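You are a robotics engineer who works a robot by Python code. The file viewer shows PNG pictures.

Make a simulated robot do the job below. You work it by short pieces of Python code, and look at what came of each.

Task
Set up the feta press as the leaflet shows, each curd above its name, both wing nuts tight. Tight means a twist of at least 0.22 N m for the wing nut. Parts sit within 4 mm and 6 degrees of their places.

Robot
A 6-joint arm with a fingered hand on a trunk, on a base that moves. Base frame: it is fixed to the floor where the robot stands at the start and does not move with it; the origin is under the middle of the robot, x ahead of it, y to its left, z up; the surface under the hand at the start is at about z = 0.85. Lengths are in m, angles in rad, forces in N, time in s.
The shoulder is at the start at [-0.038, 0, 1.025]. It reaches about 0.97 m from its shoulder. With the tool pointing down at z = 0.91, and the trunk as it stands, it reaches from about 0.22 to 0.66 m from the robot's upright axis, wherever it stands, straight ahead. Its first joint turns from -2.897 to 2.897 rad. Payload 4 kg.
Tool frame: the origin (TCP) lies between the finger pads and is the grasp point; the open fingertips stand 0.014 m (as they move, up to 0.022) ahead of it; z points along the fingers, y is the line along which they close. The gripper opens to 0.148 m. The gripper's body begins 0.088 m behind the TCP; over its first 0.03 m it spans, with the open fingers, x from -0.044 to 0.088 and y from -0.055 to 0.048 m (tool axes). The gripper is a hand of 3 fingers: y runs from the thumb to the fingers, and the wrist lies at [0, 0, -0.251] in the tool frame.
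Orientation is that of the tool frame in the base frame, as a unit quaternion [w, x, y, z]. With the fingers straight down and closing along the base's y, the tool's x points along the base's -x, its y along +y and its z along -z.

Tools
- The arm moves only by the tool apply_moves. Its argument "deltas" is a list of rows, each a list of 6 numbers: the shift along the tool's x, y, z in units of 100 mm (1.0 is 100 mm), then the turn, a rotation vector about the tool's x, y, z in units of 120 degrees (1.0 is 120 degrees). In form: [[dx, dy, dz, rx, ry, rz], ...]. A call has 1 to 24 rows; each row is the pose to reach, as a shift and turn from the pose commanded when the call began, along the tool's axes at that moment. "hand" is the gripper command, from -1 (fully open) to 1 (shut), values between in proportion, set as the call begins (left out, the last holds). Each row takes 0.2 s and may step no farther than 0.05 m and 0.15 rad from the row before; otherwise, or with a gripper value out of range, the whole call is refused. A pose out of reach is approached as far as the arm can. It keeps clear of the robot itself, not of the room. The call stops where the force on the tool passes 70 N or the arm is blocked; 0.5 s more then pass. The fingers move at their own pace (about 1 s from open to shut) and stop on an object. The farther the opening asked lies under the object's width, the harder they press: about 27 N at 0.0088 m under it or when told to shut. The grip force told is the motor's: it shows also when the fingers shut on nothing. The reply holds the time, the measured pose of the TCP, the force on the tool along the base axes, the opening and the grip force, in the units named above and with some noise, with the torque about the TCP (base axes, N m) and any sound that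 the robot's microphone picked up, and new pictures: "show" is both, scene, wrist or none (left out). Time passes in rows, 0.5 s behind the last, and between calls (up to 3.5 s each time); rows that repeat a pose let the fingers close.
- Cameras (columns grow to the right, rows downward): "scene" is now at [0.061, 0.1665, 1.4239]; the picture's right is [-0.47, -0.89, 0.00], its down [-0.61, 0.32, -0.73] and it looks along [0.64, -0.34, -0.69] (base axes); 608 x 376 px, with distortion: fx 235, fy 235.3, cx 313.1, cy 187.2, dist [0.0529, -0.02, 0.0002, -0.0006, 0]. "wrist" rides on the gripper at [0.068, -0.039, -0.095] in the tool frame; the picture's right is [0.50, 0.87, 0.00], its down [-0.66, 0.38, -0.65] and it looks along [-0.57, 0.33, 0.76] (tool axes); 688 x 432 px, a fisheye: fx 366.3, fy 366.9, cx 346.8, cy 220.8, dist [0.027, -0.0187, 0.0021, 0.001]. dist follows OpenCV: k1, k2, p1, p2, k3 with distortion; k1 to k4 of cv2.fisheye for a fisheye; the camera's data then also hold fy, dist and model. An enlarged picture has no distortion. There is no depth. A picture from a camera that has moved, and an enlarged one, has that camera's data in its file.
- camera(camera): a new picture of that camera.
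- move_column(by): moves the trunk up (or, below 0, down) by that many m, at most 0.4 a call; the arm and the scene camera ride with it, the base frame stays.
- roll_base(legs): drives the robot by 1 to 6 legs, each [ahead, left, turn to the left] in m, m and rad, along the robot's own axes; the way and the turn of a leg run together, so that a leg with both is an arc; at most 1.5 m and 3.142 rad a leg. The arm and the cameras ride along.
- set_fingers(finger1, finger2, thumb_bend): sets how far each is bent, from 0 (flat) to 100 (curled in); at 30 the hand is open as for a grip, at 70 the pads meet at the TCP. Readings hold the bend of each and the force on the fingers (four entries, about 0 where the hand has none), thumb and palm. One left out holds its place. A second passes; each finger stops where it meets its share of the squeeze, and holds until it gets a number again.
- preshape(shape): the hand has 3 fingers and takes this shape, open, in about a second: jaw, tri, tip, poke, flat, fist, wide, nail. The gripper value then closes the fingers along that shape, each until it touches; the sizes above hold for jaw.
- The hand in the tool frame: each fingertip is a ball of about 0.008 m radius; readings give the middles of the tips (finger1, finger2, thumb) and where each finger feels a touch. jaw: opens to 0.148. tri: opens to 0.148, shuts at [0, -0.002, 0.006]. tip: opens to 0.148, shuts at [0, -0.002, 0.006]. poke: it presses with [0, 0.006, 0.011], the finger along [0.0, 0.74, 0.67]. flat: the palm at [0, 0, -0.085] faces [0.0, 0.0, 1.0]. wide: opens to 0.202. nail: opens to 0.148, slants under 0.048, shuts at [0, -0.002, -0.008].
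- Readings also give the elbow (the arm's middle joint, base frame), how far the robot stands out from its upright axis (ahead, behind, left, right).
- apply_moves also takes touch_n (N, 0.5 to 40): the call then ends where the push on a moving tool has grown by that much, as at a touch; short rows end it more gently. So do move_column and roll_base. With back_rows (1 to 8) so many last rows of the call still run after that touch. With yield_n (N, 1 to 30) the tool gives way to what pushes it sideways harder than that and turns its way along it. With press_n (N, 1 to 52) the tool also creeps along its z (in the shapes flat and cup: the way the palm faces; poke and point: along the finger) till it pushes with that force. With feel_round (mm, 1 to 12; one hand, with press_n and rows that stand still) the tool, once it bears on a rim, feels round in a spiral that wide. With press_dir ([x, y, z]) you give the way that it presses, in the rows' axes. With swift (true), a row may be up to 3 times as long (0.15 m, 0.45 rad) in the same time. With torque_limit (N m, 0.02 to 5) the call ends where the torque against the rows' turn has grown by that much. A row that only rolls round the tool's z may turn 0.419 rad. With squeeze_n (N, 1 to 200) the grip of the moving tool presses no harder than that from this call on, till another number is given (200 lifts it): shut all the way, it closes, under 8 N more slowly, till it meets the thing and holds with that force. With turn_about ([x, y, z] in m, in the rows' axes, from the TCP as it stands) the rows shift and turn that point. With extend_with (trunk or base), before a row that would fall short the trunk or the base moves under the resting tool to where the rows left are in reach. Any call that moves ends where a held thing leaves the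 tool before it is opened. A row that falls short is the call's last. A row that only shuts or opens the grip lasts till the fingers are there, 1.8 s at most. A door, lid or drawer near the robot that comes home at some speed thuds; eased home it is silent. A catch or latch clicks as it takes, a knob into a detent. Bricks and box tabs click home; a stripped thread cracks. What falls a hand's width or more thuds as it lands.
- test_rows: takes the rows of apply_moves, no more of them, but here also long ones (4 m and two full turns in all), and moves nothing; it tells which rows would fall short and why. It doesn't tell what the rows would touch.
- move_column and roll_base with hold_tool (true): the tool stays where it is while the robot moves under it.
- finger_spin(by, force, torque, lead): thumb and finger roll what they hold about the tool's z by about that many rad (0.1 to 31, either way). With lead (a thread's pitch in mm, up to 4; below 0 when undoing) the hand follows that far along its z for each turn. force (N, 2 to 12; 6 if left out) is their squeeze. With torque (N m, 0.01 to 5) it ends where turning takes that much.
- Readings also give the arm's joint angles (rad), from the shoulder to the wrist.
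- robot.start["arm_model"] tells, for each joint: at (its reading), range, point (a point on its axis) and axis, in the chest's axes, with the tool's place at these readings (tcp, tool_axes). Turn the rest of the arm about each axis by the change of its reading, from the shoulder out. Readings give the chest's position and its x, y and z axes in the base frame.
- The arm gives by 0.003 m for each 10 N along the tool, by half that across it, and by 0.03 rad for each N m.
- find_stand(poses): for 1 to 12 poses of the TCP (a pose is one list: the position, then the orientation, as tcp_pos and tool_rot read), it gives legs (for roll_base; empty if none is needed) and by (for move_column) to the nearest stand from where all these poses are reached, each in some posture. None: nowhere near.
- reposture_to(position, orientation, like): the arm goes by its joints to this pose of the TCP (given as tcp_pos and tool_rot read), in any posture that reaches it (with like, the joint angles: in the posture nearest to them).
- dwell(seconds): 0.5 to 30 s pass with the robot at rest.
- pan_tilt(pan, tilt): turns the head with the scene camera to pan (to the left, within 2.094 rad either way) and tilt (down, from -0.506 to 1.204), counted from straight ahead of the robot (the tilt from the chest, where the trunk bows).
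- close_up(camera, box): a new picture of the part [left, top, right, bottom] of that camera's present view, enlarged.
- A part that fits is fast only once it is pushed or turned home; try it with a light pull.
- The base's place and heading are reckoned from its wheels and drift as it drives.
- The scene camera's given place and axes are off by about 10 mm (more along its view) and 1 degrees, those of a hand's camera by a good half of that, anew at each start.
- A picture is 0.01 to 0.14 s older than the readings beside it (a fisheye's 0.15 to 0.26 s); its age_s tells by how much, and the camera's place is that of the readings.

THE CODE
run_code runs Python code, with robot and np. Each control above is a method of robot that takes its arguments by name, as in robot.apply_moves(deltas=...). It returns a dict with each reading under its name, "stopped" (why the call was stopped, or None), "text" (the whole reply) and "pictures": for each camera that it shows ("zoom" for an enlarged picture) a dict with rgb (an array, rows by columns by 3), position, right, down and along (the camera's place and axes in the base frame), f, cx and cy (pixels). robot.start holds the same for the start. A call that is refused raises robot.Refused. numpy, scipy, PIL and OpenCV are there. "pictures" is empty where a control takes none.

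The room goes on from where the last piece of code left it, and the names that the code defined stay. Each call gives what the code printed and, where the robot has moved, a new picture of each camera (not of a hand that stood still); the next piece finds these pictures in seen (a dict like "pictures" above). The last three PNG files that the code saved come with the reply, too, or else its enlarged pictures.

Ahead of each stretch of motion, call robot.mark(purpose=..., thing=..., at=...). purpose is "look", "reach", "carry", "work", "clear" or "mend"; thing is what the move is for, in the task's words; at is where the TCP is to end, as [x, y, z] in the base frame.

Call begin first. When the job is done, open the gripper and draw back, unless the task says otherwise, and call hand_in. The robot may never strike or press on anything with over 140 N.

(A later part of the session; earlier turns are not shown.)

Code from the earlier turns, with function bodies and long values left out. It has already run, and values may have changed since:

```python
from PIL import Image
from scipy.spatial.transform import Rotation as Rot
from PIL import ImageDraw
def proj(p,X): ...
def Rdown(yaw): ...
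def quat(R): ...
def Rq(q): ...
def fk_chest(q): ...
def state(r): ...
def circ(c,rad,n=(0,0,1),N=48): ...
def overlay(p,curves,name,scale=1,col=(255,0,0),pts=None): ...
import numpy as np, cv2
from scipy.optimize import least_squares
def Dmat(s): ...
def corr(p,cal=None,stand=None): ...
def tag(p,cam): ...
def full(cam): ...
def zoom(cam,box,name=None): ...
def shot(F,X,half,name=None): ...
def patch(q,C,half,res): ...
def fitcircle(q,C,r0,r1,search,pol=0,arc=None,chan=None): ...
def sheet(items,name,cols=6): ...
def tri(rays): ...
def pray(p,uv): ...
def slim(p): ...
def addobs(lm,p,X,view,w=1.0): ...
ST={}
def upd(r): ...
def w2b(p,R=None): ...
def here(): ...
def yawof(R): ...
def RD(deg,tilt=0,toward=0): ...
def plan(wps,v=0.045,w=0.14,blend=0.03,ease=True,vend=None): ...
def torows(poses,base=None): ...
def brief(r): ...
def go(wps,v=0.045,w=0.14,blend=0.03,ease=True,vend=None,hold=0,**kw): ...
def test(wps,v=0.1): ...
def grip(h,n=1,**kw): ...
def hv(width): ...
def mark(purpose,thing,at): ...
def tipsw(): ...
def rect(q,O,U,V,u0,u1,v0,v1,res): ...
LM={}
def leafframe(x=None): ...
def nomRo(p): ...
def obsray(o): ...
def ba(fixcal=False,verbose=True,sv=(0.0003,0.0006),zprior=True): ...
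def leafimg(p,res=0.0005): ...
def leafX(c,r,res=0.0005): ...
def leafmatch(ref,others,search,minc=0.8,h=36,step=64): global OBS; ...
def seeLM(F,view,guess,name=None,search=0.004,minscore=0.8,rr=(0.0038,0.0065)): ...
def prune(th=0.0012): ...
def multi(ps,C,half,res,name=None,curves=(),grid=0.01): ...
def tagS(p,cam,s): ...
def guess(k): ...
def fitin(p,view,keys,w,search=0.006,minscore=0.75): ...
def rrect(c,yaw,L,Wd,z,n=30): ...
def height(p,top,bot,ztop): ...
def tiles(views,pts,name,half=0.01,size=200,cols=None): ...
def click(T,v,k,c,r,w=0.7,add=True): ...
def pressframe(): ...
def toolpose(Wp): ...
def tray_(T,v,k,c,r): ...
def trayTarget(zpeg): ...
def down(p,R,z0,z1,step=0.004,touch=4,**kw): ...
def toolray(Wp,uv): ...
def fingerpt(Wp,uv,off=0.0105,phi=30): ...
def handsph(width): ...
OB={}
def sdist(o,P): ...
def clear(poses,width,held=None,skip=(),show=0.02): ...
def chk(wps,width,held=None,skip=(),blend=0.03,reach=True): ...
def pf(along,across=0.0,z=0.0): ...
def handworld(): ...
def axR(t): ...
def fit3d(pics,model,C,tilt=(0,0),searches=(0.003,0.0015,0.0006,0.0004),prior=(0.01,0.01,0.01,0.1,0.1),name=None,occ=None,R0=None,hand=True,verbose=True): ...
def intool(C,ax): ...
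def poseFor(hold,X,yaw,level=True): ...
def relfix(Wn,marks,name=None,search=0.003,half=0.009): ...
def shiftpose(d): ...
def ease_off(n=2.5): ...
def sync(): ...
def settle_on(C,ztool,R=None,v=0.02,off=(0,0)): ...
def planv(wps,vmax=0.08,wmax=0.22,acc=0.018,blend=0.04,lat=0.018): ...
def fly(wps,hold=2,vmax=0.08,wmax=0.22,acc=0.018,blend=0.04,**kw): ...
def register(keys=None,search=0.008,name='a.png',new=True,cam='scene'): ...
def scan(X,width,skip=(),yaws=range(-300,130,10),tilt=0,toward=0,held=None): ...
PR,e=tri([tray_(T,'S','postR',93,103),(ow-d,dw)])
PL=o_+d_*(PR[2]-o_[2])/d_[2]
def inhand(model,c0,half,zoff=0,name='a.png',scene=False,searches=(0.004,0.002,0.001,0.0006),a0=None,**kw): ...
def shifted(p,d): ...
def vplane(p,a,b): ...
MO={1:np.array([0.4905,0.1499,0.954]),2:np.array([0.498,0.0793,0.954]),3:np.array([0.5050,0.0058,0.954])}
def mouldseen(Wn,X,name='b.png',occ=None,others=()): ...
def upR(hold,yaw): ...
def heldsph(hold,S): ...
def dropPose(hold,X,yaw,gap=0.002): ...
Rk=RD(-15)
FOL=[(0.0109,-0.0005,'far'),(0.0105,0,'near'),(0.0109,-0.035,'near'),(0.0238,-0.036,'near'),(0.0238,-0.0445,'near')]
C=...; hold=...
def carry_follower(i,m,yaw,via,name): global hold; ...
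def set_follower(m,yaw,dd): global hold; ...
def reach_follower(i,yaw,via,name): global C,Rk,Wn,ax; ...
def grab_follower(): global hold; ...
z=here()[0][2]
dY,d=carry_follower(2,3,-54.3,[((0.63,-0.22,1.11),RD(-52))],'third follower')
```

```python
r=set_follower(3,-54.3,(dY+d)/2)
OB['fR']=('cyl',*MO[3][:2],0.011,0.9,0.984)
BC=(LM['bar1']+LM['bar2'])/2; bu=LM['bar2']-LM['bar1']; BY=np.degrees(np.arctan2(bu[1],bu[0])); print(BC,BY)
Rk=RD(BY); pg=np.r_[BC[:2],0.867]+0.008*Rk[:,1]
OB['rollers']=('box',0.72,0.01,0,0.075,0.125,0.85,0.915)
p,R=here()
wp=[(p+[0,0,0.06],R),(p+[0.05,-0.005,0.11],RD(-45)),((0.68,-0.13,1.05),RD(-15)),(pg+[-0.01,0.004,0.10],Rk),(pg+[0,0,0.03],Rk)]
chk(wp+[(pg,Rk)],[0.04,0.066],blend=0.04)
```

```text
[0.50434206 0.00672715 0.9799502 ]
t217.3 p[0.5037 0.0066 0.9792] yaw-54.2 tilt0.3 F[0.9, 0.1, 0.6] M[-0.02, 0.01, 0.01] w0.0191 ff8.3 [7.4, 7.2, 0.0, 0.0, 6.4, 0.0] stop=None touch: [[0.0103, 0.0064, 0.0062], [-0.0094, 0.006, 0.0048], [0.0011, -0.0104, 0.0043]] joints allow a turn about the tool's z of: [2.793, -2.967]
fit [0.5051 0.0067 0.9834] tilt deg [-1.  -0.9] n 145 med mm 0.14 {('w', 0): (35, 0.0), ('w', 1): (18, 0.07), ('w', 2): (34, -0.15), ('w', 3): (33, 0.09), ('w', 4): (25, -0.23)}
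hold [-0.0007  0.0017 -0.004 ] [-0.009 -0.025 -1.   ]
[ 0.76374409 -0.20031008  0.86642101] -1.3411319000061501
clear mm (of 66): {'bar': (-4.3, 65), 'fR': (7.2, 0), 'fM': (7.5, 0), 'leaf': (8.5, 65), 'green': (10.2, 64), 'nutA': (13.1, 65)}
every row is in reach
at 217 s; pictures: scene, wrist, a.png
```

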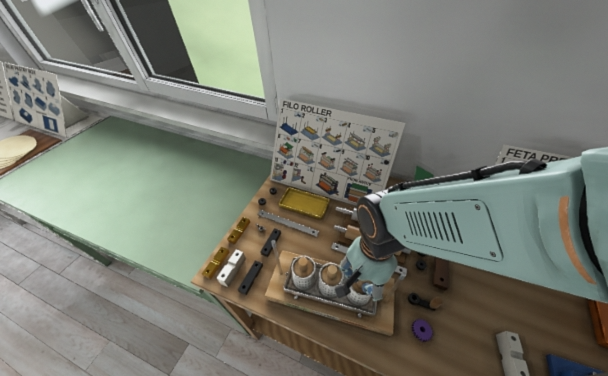

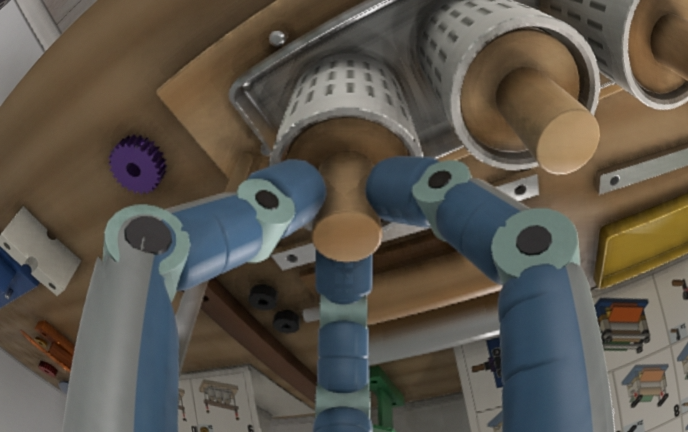

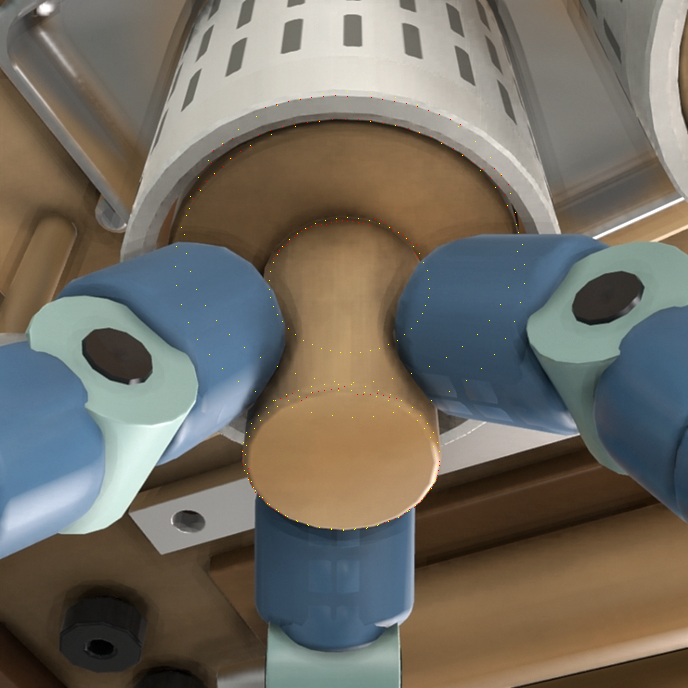

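```python
lib7=r'''
def fitedges(pics,samples,C,R0,searches=(0.003,0.0015,0.0006,0.0004),prior=(0.01,0.01,0.01,0.05,0.05,0.05),name=None,occ=None,hand=True,verbose=True):
    """samples: (loc Nx3, tangent Nx3, normals list Nx2x3 or None, group N). An edge counts where one of its faces looks at the camera"""
    loc0,tan0,nrm,grp=samples; x0=np.r_[C,0,0,0].astype(float); x=x0.copy(); qs=[corr(p) for p in pics]
    Hs=handworld() if hand else np.zeros((0,4)); H=Hs[:51]
    if occ is not None: H=np.vstack([H,occ]); Hs=np.vstack([Hs,occ])
    Gs=[cv2.GaussianBlur(np.sqrt(q['rgb'].astype(np.float32)+4)*10,(0,0),1.0) for q in qs]
    def RR(x): return Rot.from_rotvec(x[3:6]).as_matrix()@R0
    for s in searches:
        D=[]; Rr=RR(x); P=x[:3]+loc0@Rr.T
        for qi,(q,G) in enumerate(zip(qs,Gs)):
            o=q['position']; h,w=G.shape[:2]; v=o-P; dist=np.linalg.norm(v,axis=1); v/=dist[:,None]
            ok=(np.einsum('nkj,nj->nk',nrm,v@Rr)>0.08).any(1); HH=H if q['cam']=='wrist' else Hs
            if len(HH):
                d=HH[None,:,:3]-P[:,None]; t=np.clip((d*v[:,None]).sum(2),0,dist[:,None]); ok&=~((np.linalg.norm(d-t[...,None]*v[:,None],axis=2)<HH[None,:,3]+0.001).any(1))
            uv=proj(q,P); t2=proj(q,P+tan0@Rr.T*1e-4)-uv; t2/=np.linalg.norm(t2,axis=1,keepdims=True)+1e-12; nn=np.c_[t2[:,1],-t2[:,0]]
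            sc=q['f']/np.maximum((P-o)@q['along'],1e-3); ok&=(uv[:,0]>4)&(uv[:,0]<w-4)&(uv[:,1]>4)&(uv[:,1]<h-4)
            for i in np.where(ok)[0]:
                L=max(s*sc[i],2.0); ss=np.arange(-L-1,L+1.01,0.5); prof=0
                for k in (-2,0,2):
                    a=uv[i]+ss[:,None]*nn[i]+k*t2[i]; prof=prof+cv2.remap(G,a[None,:,0].astype(np.float32),a[None,:,1].astype(np.float32),cv2.INTER_LINEAR,borderMode=cv2.BORDER_REPLICATE)[0]/3
                g=np.linalg.norm(prof[4:]-prof[:-4],axis=1); s2=ss[2:-2]; j=(g*np.exp(-0.5*(s2/L/0.9)**2)).argmax()
                if g[j]<2.0 or j in(0,len(g)-1): continue
                den=g[j-1]-2*g[j]+g[j+1]; dj=np.clip((g[j-1]-g[j+1])/(2*den),-1,1) if den<0 else 0
                D.append((qi,loc0[i],uv[i]+(s2[j]+dj*0.5)*nn[i],nn[i],min(1,g[j]/8)**0.5/sc[i],grp[i]))
        if len(D)<8: print('too few edges'); break
        qi=np.array([d[0] for d in D]); loc=np.array([d[1] for d in D]); tg=np.array([d[2] for d in D]); nn=np.array([d[3] for d in D]); wt=np.array([d[4] for d in D]); mi=np.array([d[5] for d in D]); fs=max(s/4,0.00015)
        def res(x,raw=False):
            P=x[:3]+loc@RR(x).T; uv=np.zeros((len(P),2))
            for k,q in enumerate(qs):
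                if (qi==k).any(): uv[qi==k]=proj(q,P[qi==k])
            e=((uv-tg)*nn).sum(1)*wt
            if raw: return e
            e=e/fs; return np.r_[e/np.sqrt(1+e*e)*0.35*fs/0.00015,(x-x0)/np.array(prior)]
        x=least_squares(res,x,x_scale=[1e-3]*3+[0.01]*3).x
    e=res(x,True)
    if verbose: print('fit',x[:3].round(4),'rot deg',np.degrees(x[3:]).round(2),'n',len(e),'med mm',round(float(np.median(np.abs(e)))*1e3,2),{(int(k),str(m)):(int(((mi==m)&(qi==k)).sum()),round(float(np.median(e[(mi==m)&(qi==k)]))*1e3,2)) for k in range(len(qs)) for m in sorted(set(mi[qi==k]))})
    if name:
        ims=[]
        for k,q in enumerate(qs):
            a=q['rgb'].astype(float); I=Image.fromarray(np.clip(a*(225/max(np.percentile(a,99),60)),0,255).astype(np.uint8)); Dr=ImageDraw.Draw(I)
            for u in proj(q,x[:3]+loc0@RR(x).T): Dr.point([u[0]+0.5,u[1]+0.5],fill=(255,255,0))
            for u in tg[qi==k]: Dr.point([u[0]+0.5,u[1]+0.5],fill=(255,0,0))
            ims.append(I)
        cols=min(2,len(ims)); hh=[max(i.height for i in ims[j:j+cols]) for j in range(0,len(ims),cols)]
        A=Image.new('RGB',(688*cols,sum(hh)))
        for j,i in enumerate(ims): A.paste(i,(688*(j%cols),sum(hh[:j//cols])))
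        A.save(name)
    return x[:3],RR(x)
def barmodel(L=0.312,Wd=0.032,Hh=0.016,sp=0.276,rh=0.005):
    loc=[];tan=[];nr=[];g=[]; Z=np.array([0,0,1.])
    for s in (1,-1):
        Y=np.array([0,s,0.]); X=np.array([s,0,0.])
        for x in np.arange(-L/2+0.004,L/2,0.004):
            loc+=[[x,s*Wd/2,0],[x,s*Wd/2,-Hh]]; tan+=[[s,0,0]]*2; nr+=[[Z,Y],[Y,Y]]; g+=[f't{s}',f'b{s}']
        for y in np.arange(-Wd/2+0.002,Wd/2,0.002):
            loc+=[[s*L/2,y,0],[s*L/2,y,-Hh]]; tan+=[[0,-s,0]]*2; nr+=[[Z,X],[X,X]]; g+=[f'e{s}',f'eb{s}']
        for t in np.linspace(0,2*np.pi,40,endpoint=False):
            loc.append([s*sp/2+rh*np.cos(t),rh*np.sin(t),0]); tan.append([-np.sin(t),np.cos(t),0]); nr.append([Z,Z]); g.append(f'h{s}')
    return np.array(loc,float),np.array(tan,float),np.array(nr,float),np.array(g)
'''
exec(lib7)
pg=np.r_[BC[:2],0.867]+0.0085*Rk[:,1]
wp=[(p+[0,0,0.06],R),(p+[0.05,-0.005,0.11],RD(-45)),((0.68,-0.13,1.05),RD(-15)),(pg+[-0.01,0.004,0.10],Rk),(pg+[0,0,0.03],Rk)]
mark('reach','bar',pg)
r=fly(wp,pre=1,hand=hv(0.066))
Wn=sync(); S=full('scene'); BAR=barmodel(); RB=Rot.from_euler('z',BY,degrees=True).as_matrix()
pics=[shot(Wn,BC+RB@[0.13,0,0],0.045),shot(Wn,BC+RB@[0.0,0,0],0.06),shot(S,BC-RB@[0.125,0,0],0.04)]
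Cb,Rb_=fitedges(pics,BAR,BC,RB,name='a.png',prior=(0.01,0.01,0.01,0.002,0.002,0.02))
Cb,Rb_=fitedges(pics[:2],BAR,Cb,Rb_,prior=(0.01,0.01,0.01,0.002,0.002,0.02)); p,R=here(); print(R.T@(Cb-p),Rot.from_matrix(Rb_).as_euler('zyx',degrees=True),yawof(R))
```

```text
rows 17 k 1 t221.7 p[ 0.7656 -0.1912  0.8945] yaw-1.2 tilt0.5 F[-0.3, -0.7, 0.3] M[0.01, -0.01, 0.0] w0.0669 ff0.0 [0.0, 0.1, 0.0, 0.1, 0.0, 0.0] stop=None mean force: [-0.14, -0.29, 0.11] joints allow a turn about the tool's z of: [4.538, -1.396]
fit [ 0.7646 -0.2001  0.8658] rot deg [-0.02 -0.04  0.2 ] n 348 med mm 0.13 {(0, 'e1'): (15, -0.02), (0, 'h1'): (40, -0.07), (0, 't-1'): (22, 0.15), (0, 't1'): (24, 0.21), (1, 'b-1'): (16, -0.21), (1, 'h1'): (18, -0.11), (1, 't-1'): (36, 0.13), (1, 't1'): (52, -0.0), (2, 'b1'): (20, 0.14), (2, 'e-1'): (15, -0.02), (2, 'eb-1'): (15, 0.18), (2, 'h-1'): (40, -0.06), (2, 't-1'): (18, 0.06), (2, 't1'): (17, 0.01)}
fit [ 0.7584 -0.2011  0.8691] rot deg [ 0.01  0.01 -0.24] n 212 med mm 0.07 {(0, 'e1'): (15, 0.02), (0, 'h1'): (25, -0.01), (0, 't-1'): (21, -0.04), (0, 't1'): (23, -0.01), (1, 'b-1'): (13, 0.31), (1, 'h1'): (15, -0.49), (1, 't-1'): (50, 0.0), (1, 't1'): (50, 0.01)}
[ 0.00560522 -0.01038387  0.02576809] [-1.37807397 -0.0280802  -0.01123343] -1.4020107948879177
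at 222 s; pictures: scene, wrist, a.png
```

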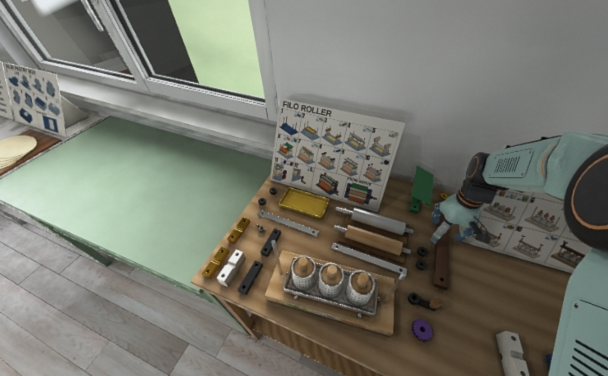

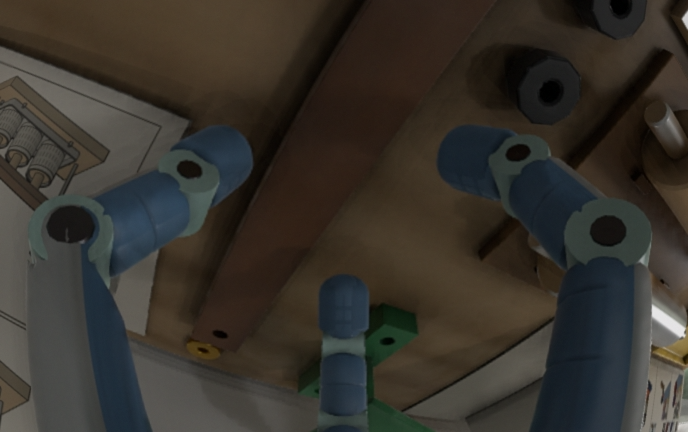

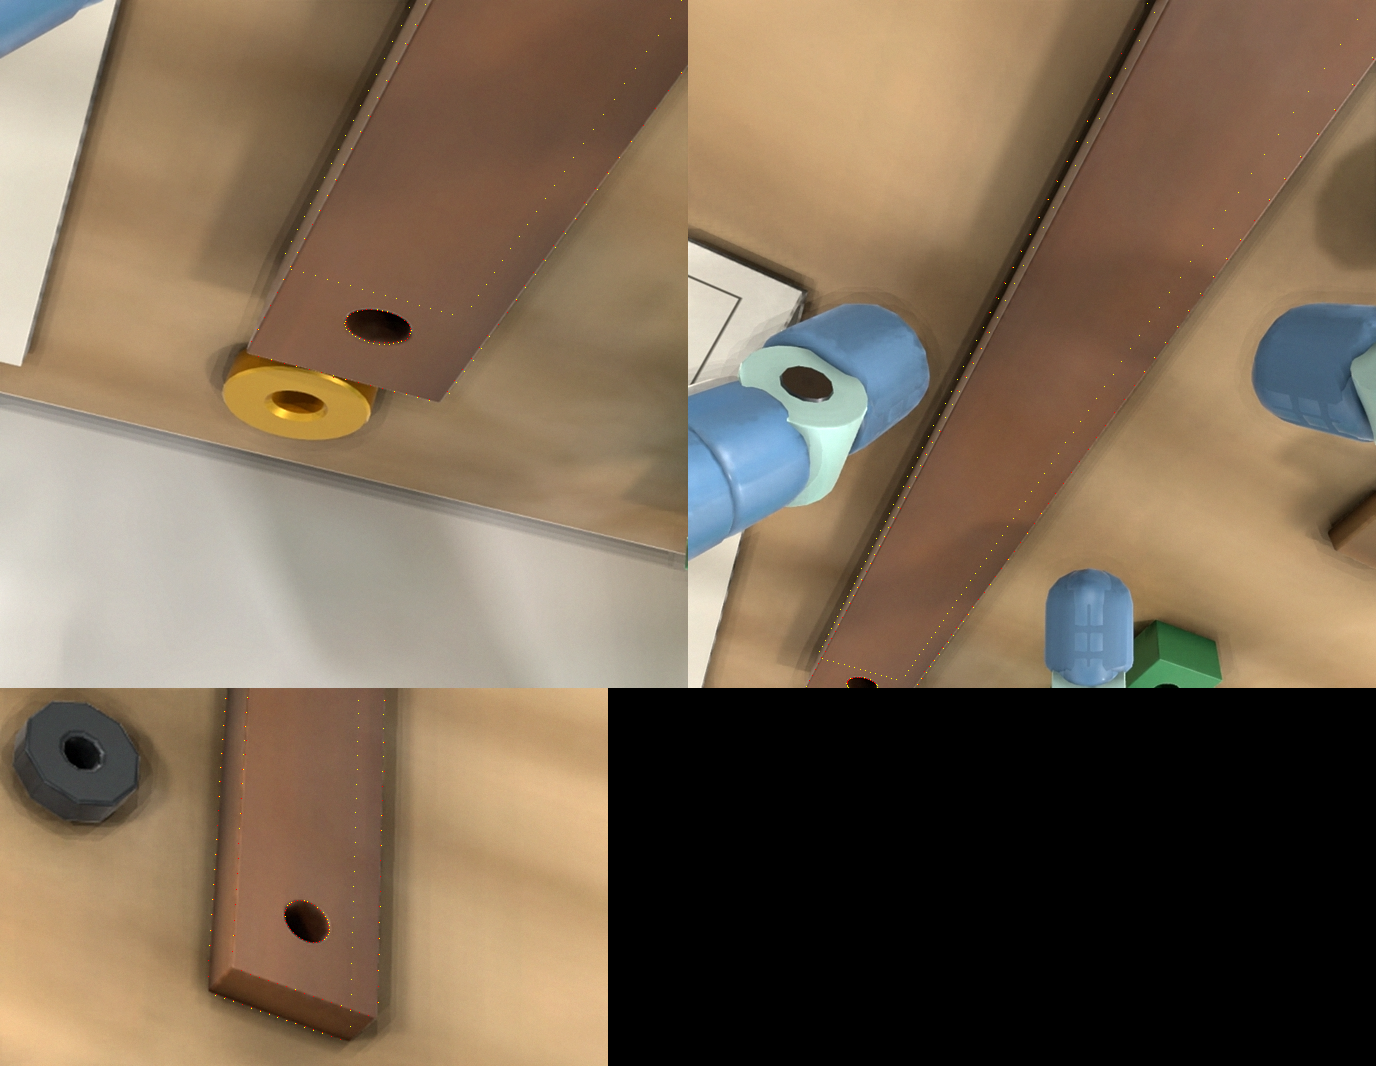

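```python
for wd in (0.0326,0.033):
    BAR=barmodel(Wd=wd,rh=0.0051); Cb,Rb_=fitedges(pics[:2],BAR,BC,RB,prior=(0.01,0.01,0.01,0.002,0.002,0.02)); print(R.T@(Cb-p))
d=relfix(Wn,{k:(LM[k],'hole') for k in ('nutA','nutB','green','bar2')})
```

```text
fit [ 0.7624 -0.2007  0.8671] rot deg [ 0.    0.01 -0.04] n 214 med mm 0.08 {(0, 'e1'): (16, 0.01), (0, 'h1'): (24, -0.06), (0, 't-1'): (21, -0.04), (0, 't1'): (24, -0.0), (1, 'b-1'): (13, 0.3), (1, 'h1'): (14, -0.29), (1, 't-1'): (51, 0.01), (1, 't1'): (51, 0.03)}
[ 0.00156388 -0.00989326  0.02774868]
fit [ 0.7651 -0.2004  0.8657] rot deg [ 0.    0.   -0.04] n 217 med mm 0.08 {(0, 'e1'): (16, 0.0), (0, 'h1'): (24, -0.04), (0, 't-1'): (21, -0.04), (0, 't1'): (24, -0.01), (1, 'b-1'): (13, 0.3), (1, 'h1'): (15, -0.19), (1, 't-1'): (52, 0.01), (1, 't1'): (52, 0.02)}
[-0.00110562 -0.00956595  0.02914398]
relfix mm [ 0.95  0.6  -0.57] ['nutA [0.9 0.3 0. ] s0.89 ', 'green [ 0.1 -0.3  0. ] s0.95 ', 'bar2 [-0.1  0.6  0. ] s0.95 ']
at 222 s; pictures: 758_zoom.png, 759_zoom.png, 760_zoom.png
```

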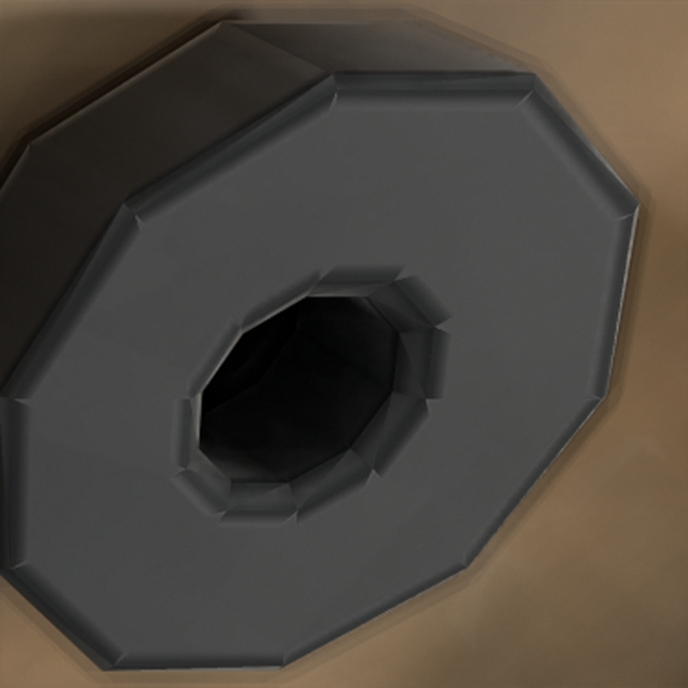

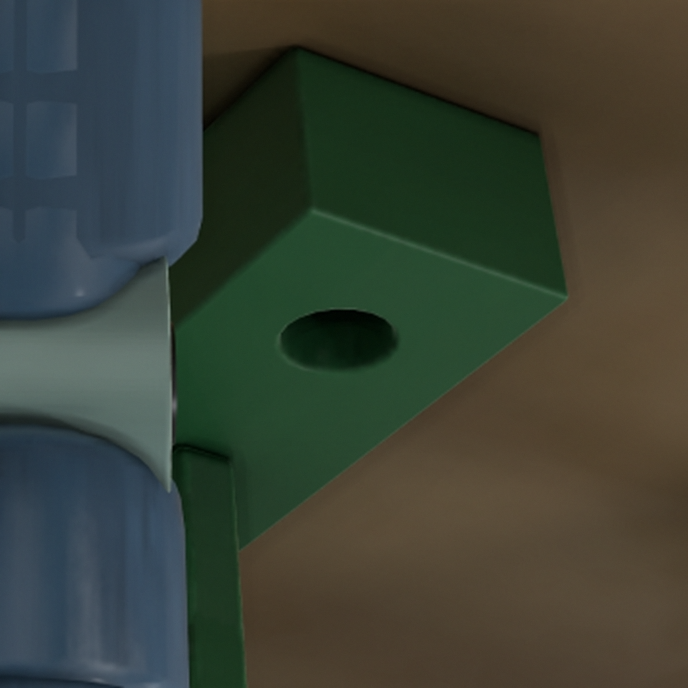

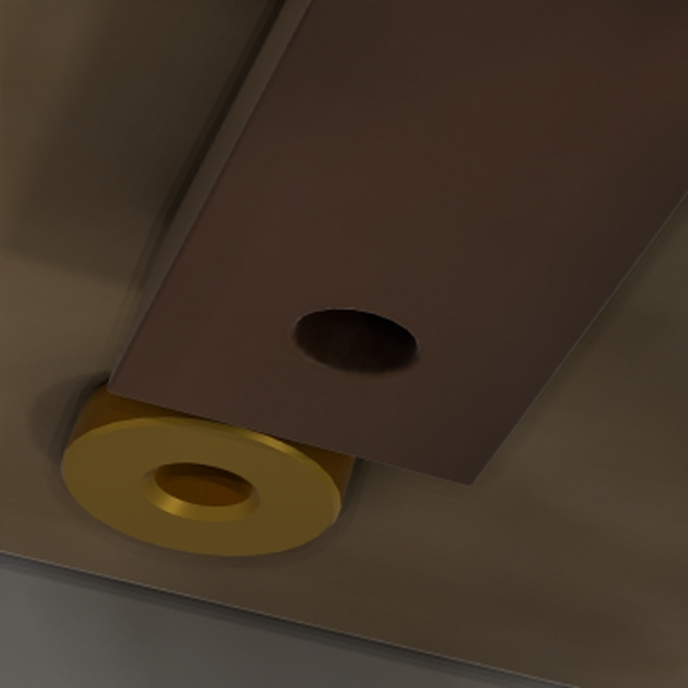

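```python
import inspect
Wn=sync(); p,R=here(); print(p.round(4),yawof(R),ST['tips'])
Sn=full('scene')
print({k:(v.shape if hasattr(v,'shape') else v) for k,v in Wn.items() if k!='rgb'} if isinstance(Wn,dict) else type(Wn))
print(BC,RB)
pics=[shot(Wn,BC+RB@np.array([s,0,0]),0.04) for s in (-0.138,0,0.138)]
print([q is not None for q in pics])
Image.fromarray(Wn['rgb']).save('w.png'); Image.fromarray(Sn['rgb']).save('s.png')
print(type(BAR), len(BAR)); print(BAR[:3])
print(OB.keys()); print(OB['bar'])
```

```text
[ 0.7643 -0.1911  0.8949] -1.4020107948879177 [[ 0.0366  0.021   0.006 ]
 [-0.0364  0.021   0.006 ]
 [ 0.0004 -0.0413  0.0061]]
{'position': (3,), 'right': (3,), 'down': (3,), 'along': (3,), 'f': 366.3, 'cx': 346.8, 'cy': 220.8, 'fy': 366.9, 'dist': (4,), 'model': 'fisheye', 'age_s': 0.237, 'cam': 'wrist', 'stand': 4}
[ 0.76374409 -0.20031008  0.86642101] [[ 0.99972606  0.02340503  0.        ]
 [-0.02340503  0.99972606 -0.        ]
 [-0.          0.          1.        ]]
[False, True, True]
<class 'tuple'> 4
(array([[-0.152     ,  0.0165    ,  0.        ],
       [-0.152     ,  0.0165    , -0.016     ],
       [-0.148     ,  0.0165    ,  0.        ],
       ...,
       [-0.13345587, -0.00231535,  0.        ],
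       [-0.13314961, -0.00157599,  0.        ],
       [-0.13296279, -0.00079782,  0.        ]], shape=(452, 3)), array([[1.        , 0.        , 0.        ],
       [1.        , 0.        , 0.        ],
       [1.        , 0.        , 0.        ],
       ...,
       [0.4539905 , 0.89100652, 0.        ],
       [0.30901699, 0.95105652, 0.        ],
       [0.15643447, 0.98768834, 0.        ]], shape=(452, 3)), array([[[0., 0., 1.],
        [0., 1., 0.]],

       [[0., 1., 0.],
        [0., 1., 0.]],

       [[0., 0., 1.],
        [0., 1., 0.]],

       ...,

       [[0., 0., 1.],
        [0., 0., 1.]],

       [[0., 0., 1.],
        [0., 0., 1.]],

       [[0., 0., 1.],
        [0., 0., 1.]]], shape=(452, 2, 3)))
dict_keys(['postL', 'postR', 'base', 'gear', 'crank', 'crankh', 'wblock', 'bar', 'nutA', 'nutB', 'rollers', 'filo', 'leaf', 'leaf2', 'backwall', 'sidewall', 'orange', 'green', 'fpost0', 'fpost1', 'fpost2', 'fpost3', 'trayF', 'trayB', 'trayL', 'trayR', 'sp1', 'sp2', 'wn2', 'redgear', 'mL', 'mM', 'mR', 'fL', 'fM', 'fR'])
('box', 0.7637, -0.2003, -1.33, 0.157, 0.016, 0.85, 0.867)
at 222 s; pictures: w.png, s.png
```

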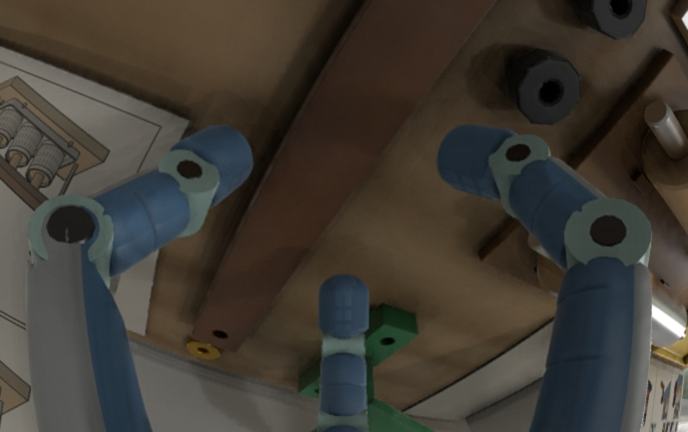

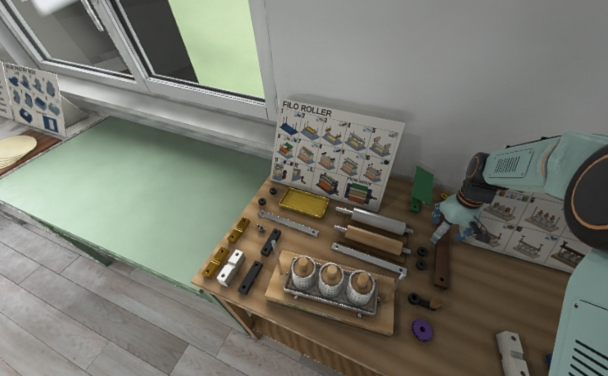

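```python
pics=[q for q in [shot(Wn,BC+RB@np.array([s,0,0]),0.045) for s in (-0.05,0.0,0.07,0.138)] if q is not None]
Cb,Rb=fitedges(pics,BAR,BC,RB,prior=(0.01,0.01,0.003,0.001,0.001,0.05),name='a.png')
p,R=here(); print(Cb.round(4), R.T@(Cb-p), np.degrees(np.arctan2(Rb[1,0],Rb[0,0])))
```

```text
fit [ 0.7644 -0.2005  0.866 ] rot deg [-0.    0.   -0.04] n 325 med mm 0.05 {(0, 'b-1'): (8, 0.31), (0, 't-1'): (26, 0.01), (0, 't1'): (31, -0.14), (1, 'b-1'): (4, -0.33), (1, 't-1'): (35, -0.02), (1, 't1'): (32, 0.02), (2, 'e1'): (16, -0.01), (2, 'h1'): (25, -0.01), (2, 't-1'): (33, -0.01), (2, 't1'): (36, 0.02), (3, 'e1'): (16, -0.0), (3, 'h1'): (21, 0.01), (3, 't-1'): (20, 0.04), (3, 't1'): (22, -0.01)}
[ 0.7644 -0.2005  0.866 ] [-0.00042906 -0.00960394  0.02877806] -1.3853295732434923
at 222 s; pictures: a.png
```

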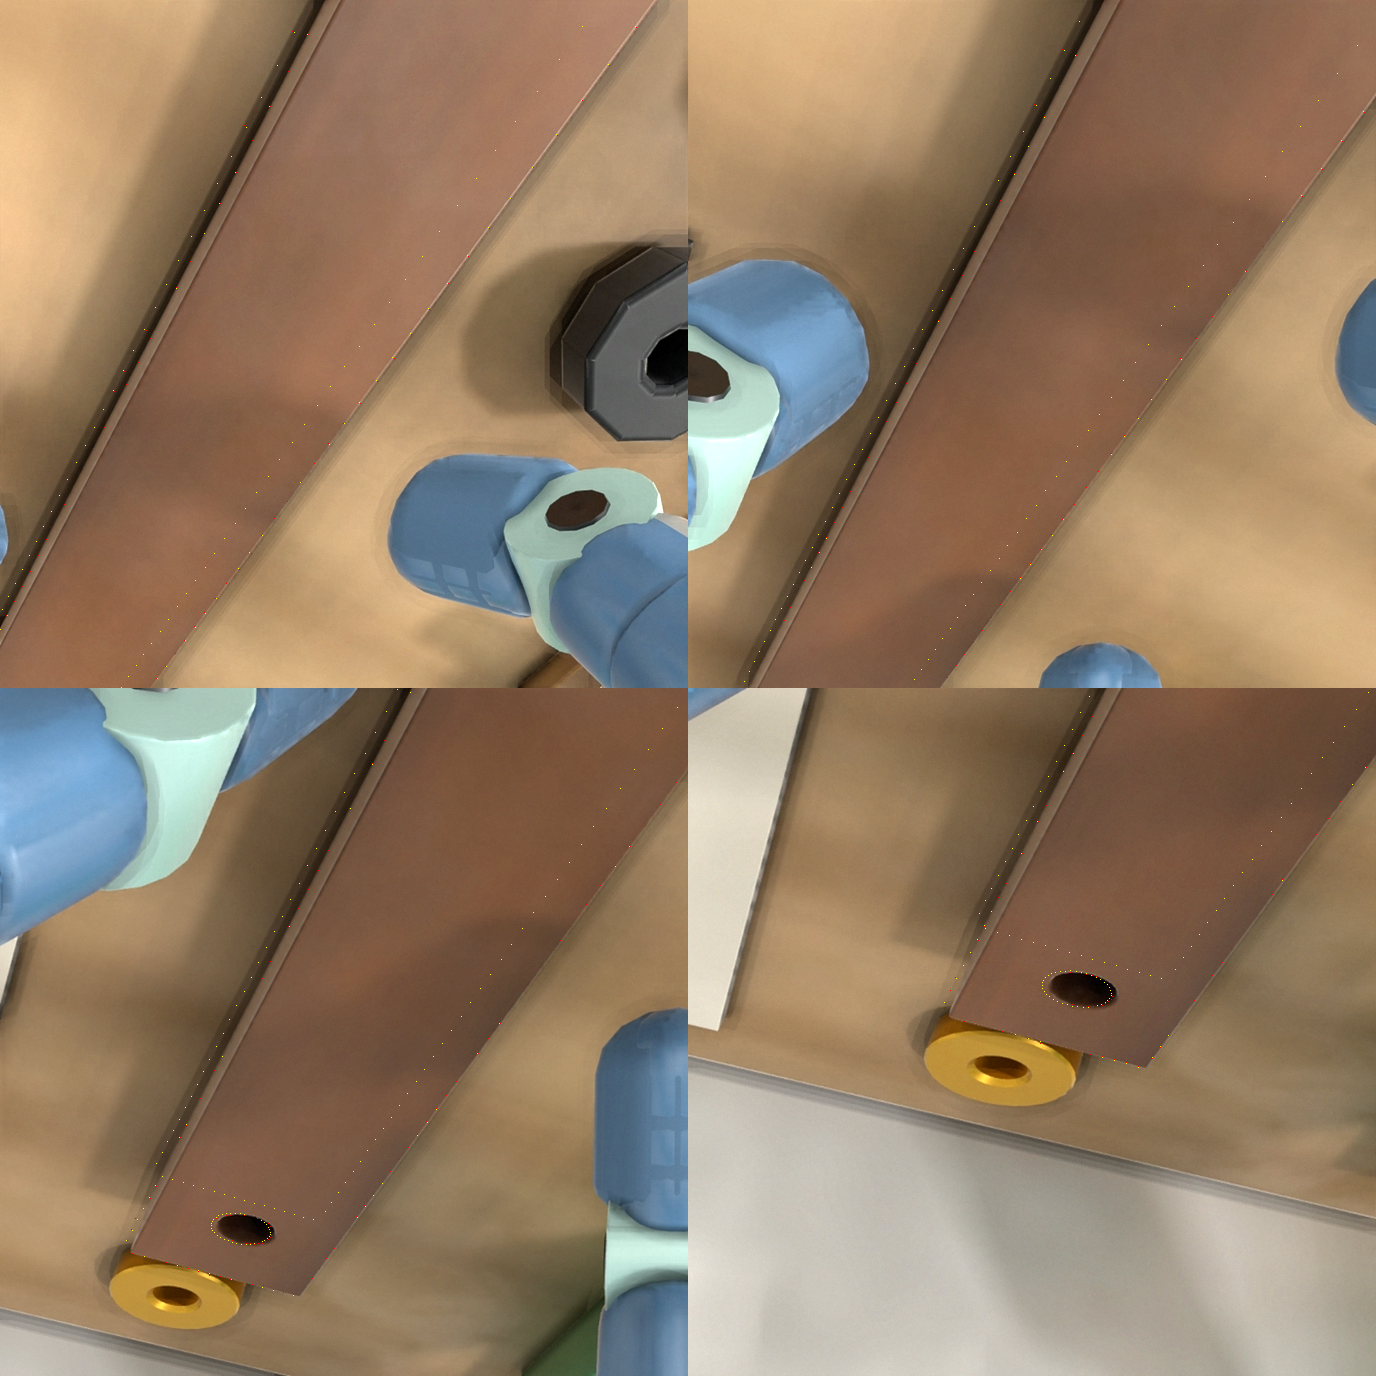

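```python
Rk=RD(-1.38)
mark('reach','bar',Cb-Rk@[0,-0.0088,0.0005])
r=settle_on(Cb,0.0005,R=Rk,v=0.02,off=(0,-0.0088))
print(ST['r']['force'] if 'force' in ST['r'] else ST['r'].keys())
r=grip(1,squeeze_n=15)
print(r['text'])
```

```text
t222.9 p[ 0.7653 -0.1915  0.8661] yaw-1.3 tilt0.2 F[0.2, -0.5, -0.1] M[0.04, 0.01, -0.01] w0.0669 ff0.1 [0.0, 0.0, 0.0, 0.1, 0.0, 0.1] stop=None joints allow a turn about the tool's z of: [4.538, -1.396]
dict_keys(['stopped', 'text', 't', 'tcp_pos', 'tool_rot', 'wrist_force', 'moment', 'width', 'finger_force', 'shape', 'bend', 'finger forces', 'fingertips', 'joint angles', 'elbow', "joints allow a turn about the tool's z of", 'trunk travel left (down, up)', 'robot x, y, heading', 'stands out', 'chest position', 'chest axes', 'head pan, tilt', 'pictures'])
t224.4 p[ 0.7651 -0.1915  0.8662] yaw-1.3 tilt0.2 F[0.4, 0.5, 0.4] M[0.01, 0.0, 0.04] w0.045 ff5.0 [0.1, 0.7, 0.1, 0.0, 0.5, 0.0] stop=None mean force: [0.11, 0.04, 0.12] touch: [-, [-0.0212, 0.0061, 0.0065], [-0.0002, -0.0259, 0.0052]] joints allow a turn about the tool's z of: [4.538, -1.396]
t: 224.4
tcp_pos: [0.7625, -0.1857, 0.8662]
tool_rot: [0.001, 0.009, 1.0, -0.001]
wrist_force: [0.4, 0.5, 0.4]
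mean force: [0.11, 0.04, 0.12]
moment: [0.01, 0.0, 0.04]
width: 0.045
finger_force: 5.0
shape: jaw
bend: [58.0, 60.0, 57.0]
finger forces: [0.1, 0.7, 0.1, 0.0, 0.5, 0.0]
fingertips: [[0.0273, 0.0152, 0.0059], [-0.0221, 0.0135, 0.0068], [0.0, -0.0329, 0.0062]]
touch: [-, [-0.0212, 0.0061, 0.0065], [-0.0002, -0.0259, 0.0052]]
joint angles: [-0.007, 0.714, 0.0, 1.543, -0.003, 0.749, -1.534]
elbow: [0.4992, -0.19, 1.3438]
joints allow a turn about the tool's z of: [4.538, -1.396]
trunk travel left (down, up): [-0.274, 0.043]
robot x, y, heading: [0.2167, -0.1909, 0.013]
stands out: [0.608, 0.279, 0.362, 0.26]
chest position: [0.1615, -0.1953, 1.1285]
chest axes: [[0.991, 0.01, -0.1335], [-0.0101, 0.9999, 0.0], [0.1335, 0.0014, 0.991]]
head pan, tilt: [0.349, 0.85]
at 224 s; pictures: scene, wrist
```

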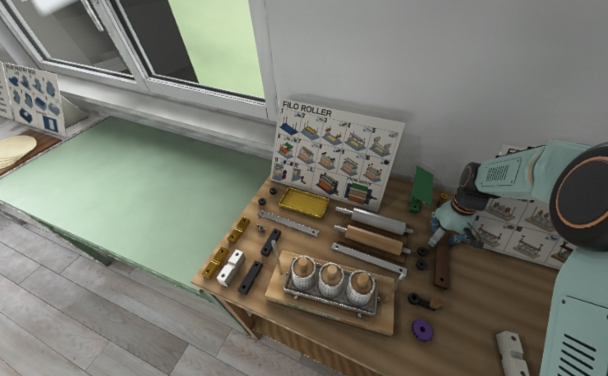

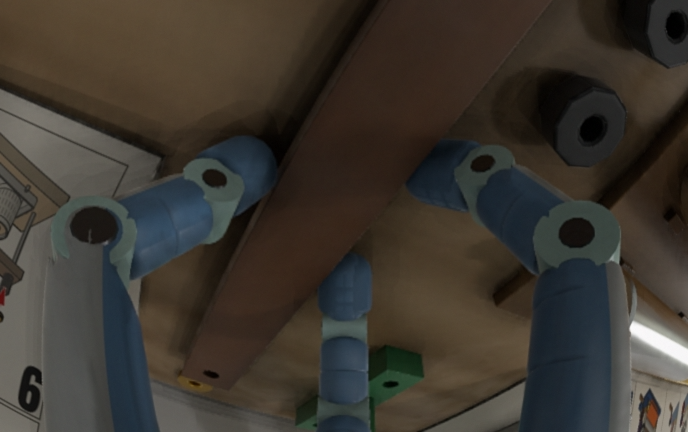

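```python
r=robot.camera(camera='wrist'); print(r['text'])
Wn=sync(); p,R=here()
pics=[q for q in [shot(Wn,Cb+Rb@np.array([s,0,0]),0.045) for s in (-0.04,0.0,0.07,0.138)] if q is not None]
Cb2,Rb2=fitedges(pics,BAR,Cb,Rb,searches=(0.006,0.003,0.0015,0.0006,0.0004),prior=(0.01,0.01,0.003,0.01,0.01,0.1),name='a.png')
print(Cb2.round(4), R.T@(Cb2-p), np.degrees(np.arctan2(Rb2[1,0],Rb2[0,0])))
```

```text
taken
fit [ 0.7629 -0.201   0.8657] rot deg [-0.04  0.31  0.26] n 371 med mm 0.06 {(0, 'b-1'): (14, -0.19), (0, 't-1'): (36, 0.01), (0, 't1'): (33, -0.01), (1, 'b-1'): (9, -0.16), (1, 'h1'): (4, -0.4), (1, 't-1'): (43, 0.02), (1, 't1'): (36, 0.06), (2, 'e1'): (16, -0.0), (2, 'h1'): (29, -0.16), (2, 't-1'): (34, -0.01), (2, 't1'): (31, 0.01), (3, 'e1'): (16, -0.01), (3, 'h1'): (26, -0.05), (3, 't-1'): (22, -0.01), (3, 't1'): (22, -0.02)}
[ 0.7629 -0.201   0.8657] [ 0.0005607  -0.00977079 -0.00054406] -1.1272653891008428
at 224 s; pictures: a.png
```

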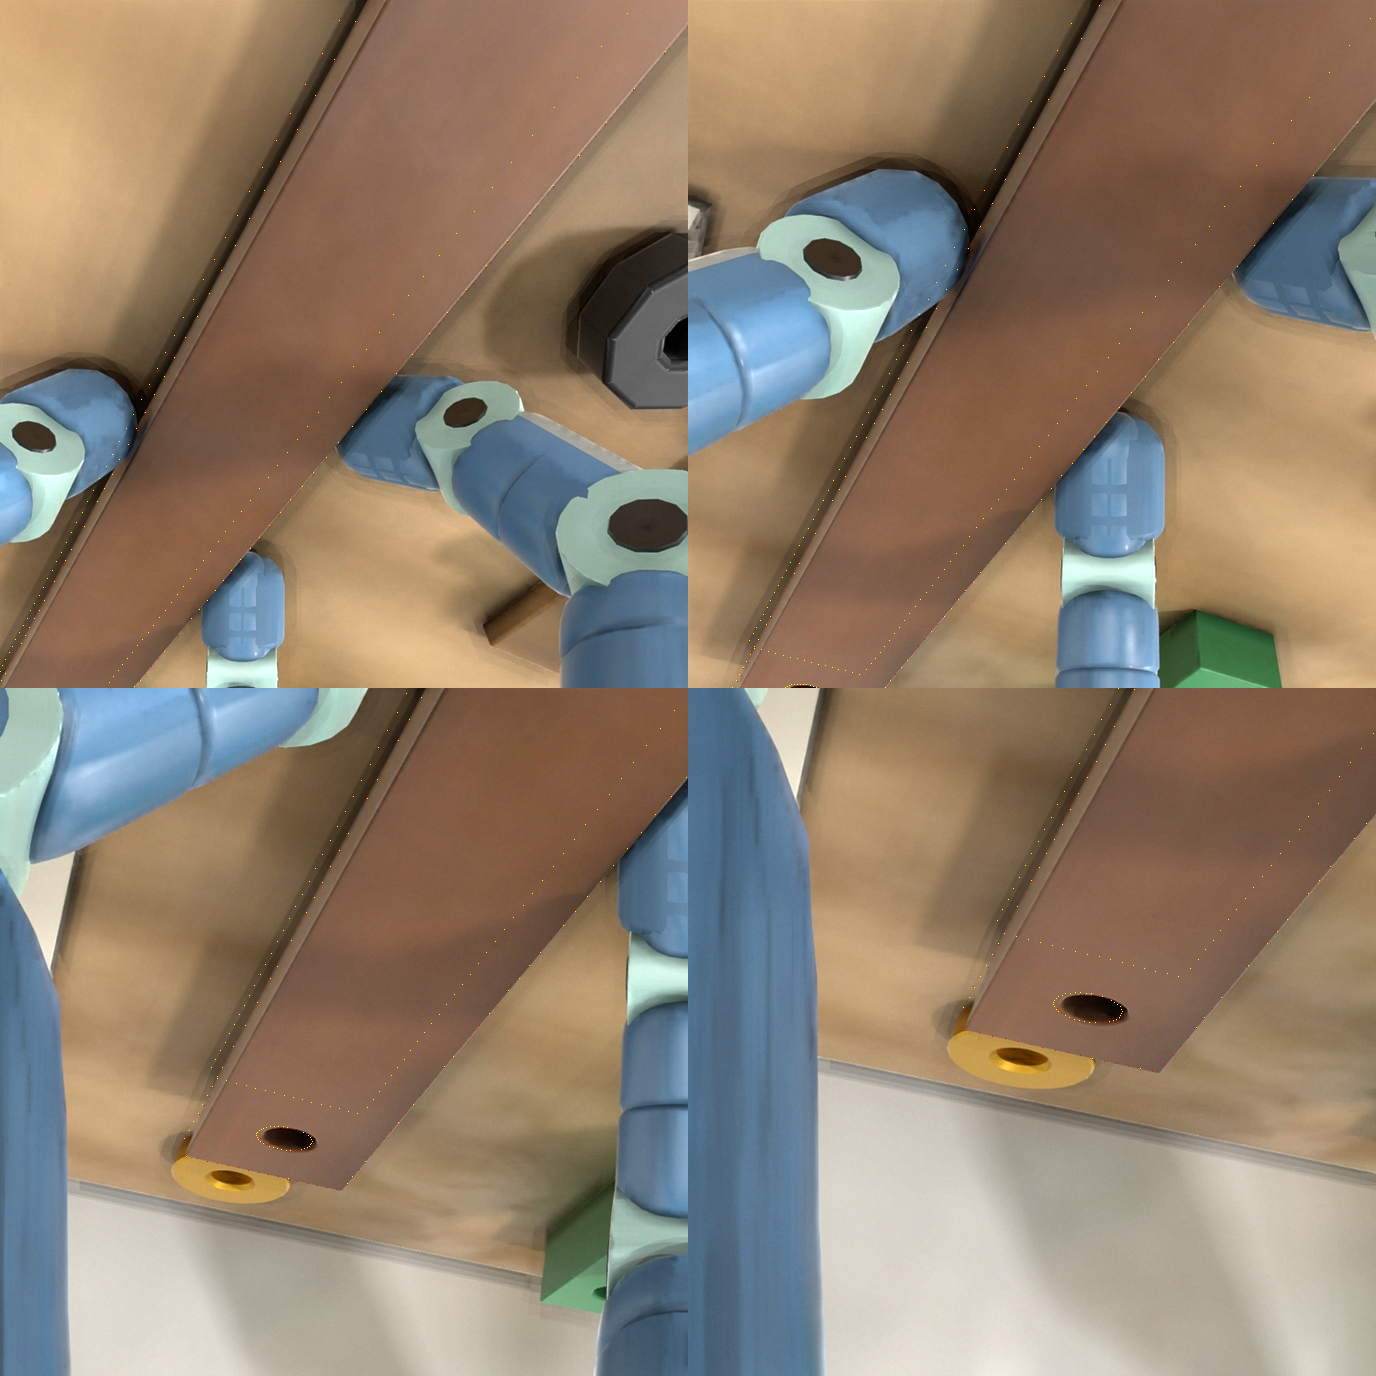

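```python
r=upd(robot.dwell(seconds=0.5)); brief(r); print(r['bend'],r['fingertips'],r['finger forces'],r.get('touch'))
```

```text
t224.9 p[ 0.7651 -0.1918  0.8659] yaw-1.3 tilt0.2 F[-0.2, 0.2, 0.0] M[0.01, 0.0, -0.03] w0.0396 ff15.6 [6.3, 7.5, 0.0, 0.0, 14.1, 0.0] stop=None mean force: [-0.21, 0.4, -0.25] touch: [[0.012, 0.0064, 0.0026], [-0.0102, 0.0066, 0.0029], [0.0007, -0.0261, 0.0056]]
[67.0, 68.0, 57.0] [[0.0122, 0.0125, 0.0011], [-0.0102, 0.0121, 0.0021], [0.0004, -0.0312, 0.0056]] [6.3, 7.5, 0.0, 0.0, 14.1, 0.0] [[0.012, 0.0064, 0.0026], [-0.0102, 0.0066, 0.0029], [0.0007, -0.0261, 0.0056]]
at 225 s; pictures: scene, wrist
```

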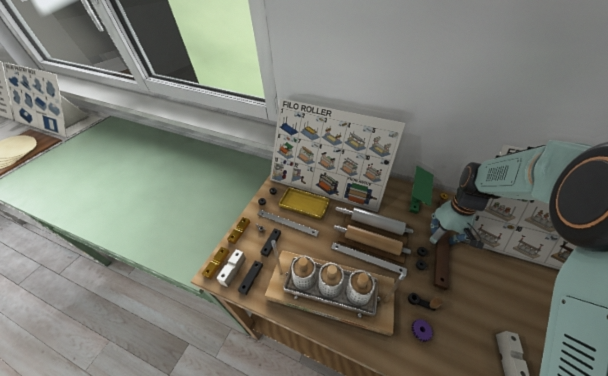

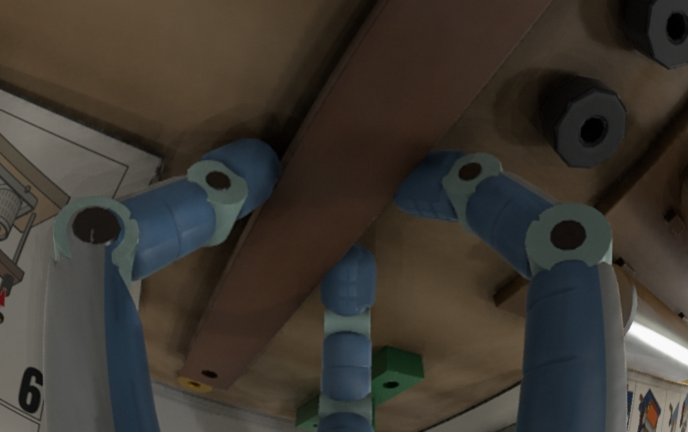

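```python
def barfit(Wn,C0,R0,ss=(-0.04,0.0,0.07,0.138),extra=(),prior=(0.01,0.01,0.003,0.05,0.02,0.1),searches=(0.004,0.002,0.001,0.0006,0.0004),name='a.png'):
    pics=[q for q in [shot(Wn,C0+R0@np.array([s,0,0]),0.045) for s in ss] if q is not None]+list(extra)
    C,Rr=fitedges(pics,BAR,C0,R0,searches=searches,prior=prior,name=name)
    p,R=here(); c=R.T@(C-p); Q=R.T@Rr
    print('C',C.round(4),'in tool',c.round(4),'axis in tool',Q[:,0].round(4),'up in tool',Q[:,2].round(4)); return C,Rr,(c,Q)
Wn=sync(); Cb2,Rb2,HB=barfit(Wn,Cb2,Rb2)
def barpose(HB,X,yaw):
    c,Q=HB; Rw=Rot.from_euler('z',yaw,degrees=True).as_matrix(); R=Rw@Q.T; return np.array(X)-R@c,R
def barsph(HB):
    c,Q=HB; S=[np.r_[c+Q@np.array([s,t,-0.008]),0.0115] for s in np.linspace(-0.148,0.148,38) for t in (-0.0085,0.0085)]; return np.array(S)
PM=(np.array(PR)+np.array(PL))/2; BYAW=np.degrees(np.arctan2(PR[1]-PL[1],PR[0]-PL[0])); print(PM,BYAW,np.linalg.norm(np.array(PR)-PL))
OBbar=OB.pop('bar',None)
p,R=here()
pe,Re=barpose(HB,[PM[0],PM[1],1.0542+0.016+0.010],BYAW)
wps=[(p+[0,0,0.045],R),(np.array([0.725,-0.175,1.0]),RD(-4)),(np.array([0.63,-0.09,1.105]),RD(-35)),(pe+[0.015,-0.015,0.028],RD(-80)),(pe,Re)]
chk(wps,0.04,held=barsph(HB))
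```

```text
fit [ 0.7629 -0.2016  0.8657] rot deg [-0.06  0.02 -0.25] n 341 med mm 0.06 {(0, 'b-1'): (14, -0.21), (0, 't-1'): (29, 0.03), (0, 't1'): (29, 0.01), (1, 'b-1'): (9, -0.11), (1, 't-1'): (36, 0.03), (1, 't1'): (31, 0.03), (2, 'e1'): (16, -0.01), (2, 'h1'): (29, -0.07), (2, 't-1'): (29, -0.01), (2, 't1'): (32, -0.01), (3, 'e1'): (16, -0.0), (3, 'h1'): (25, -0.0), (3, 't-1'): (23, -0.05), (3, 't1'): (23, -0.01)}
C [ 0.7629 -0.2016  0.8657] in tool [ 0.0006 -0.0101 -0.0008] axis in tool [-1.     -0.0014  0.0077] up in tool [-0.0077  0.0012 -1.    ]
[0.4966612  0.07650522 1.05419967] -84.2495653242101 0.27621470259282604
clear mm (of 68): {'postR': (1.8, 31), 'postL': (6.3, 67), 'green': (13.6, 1), 'leaf': (19.6, 0), 'nutB': (20.0, 0)}
every row is in reach
at 225 s; pictures: scene, wrist, a.png
```

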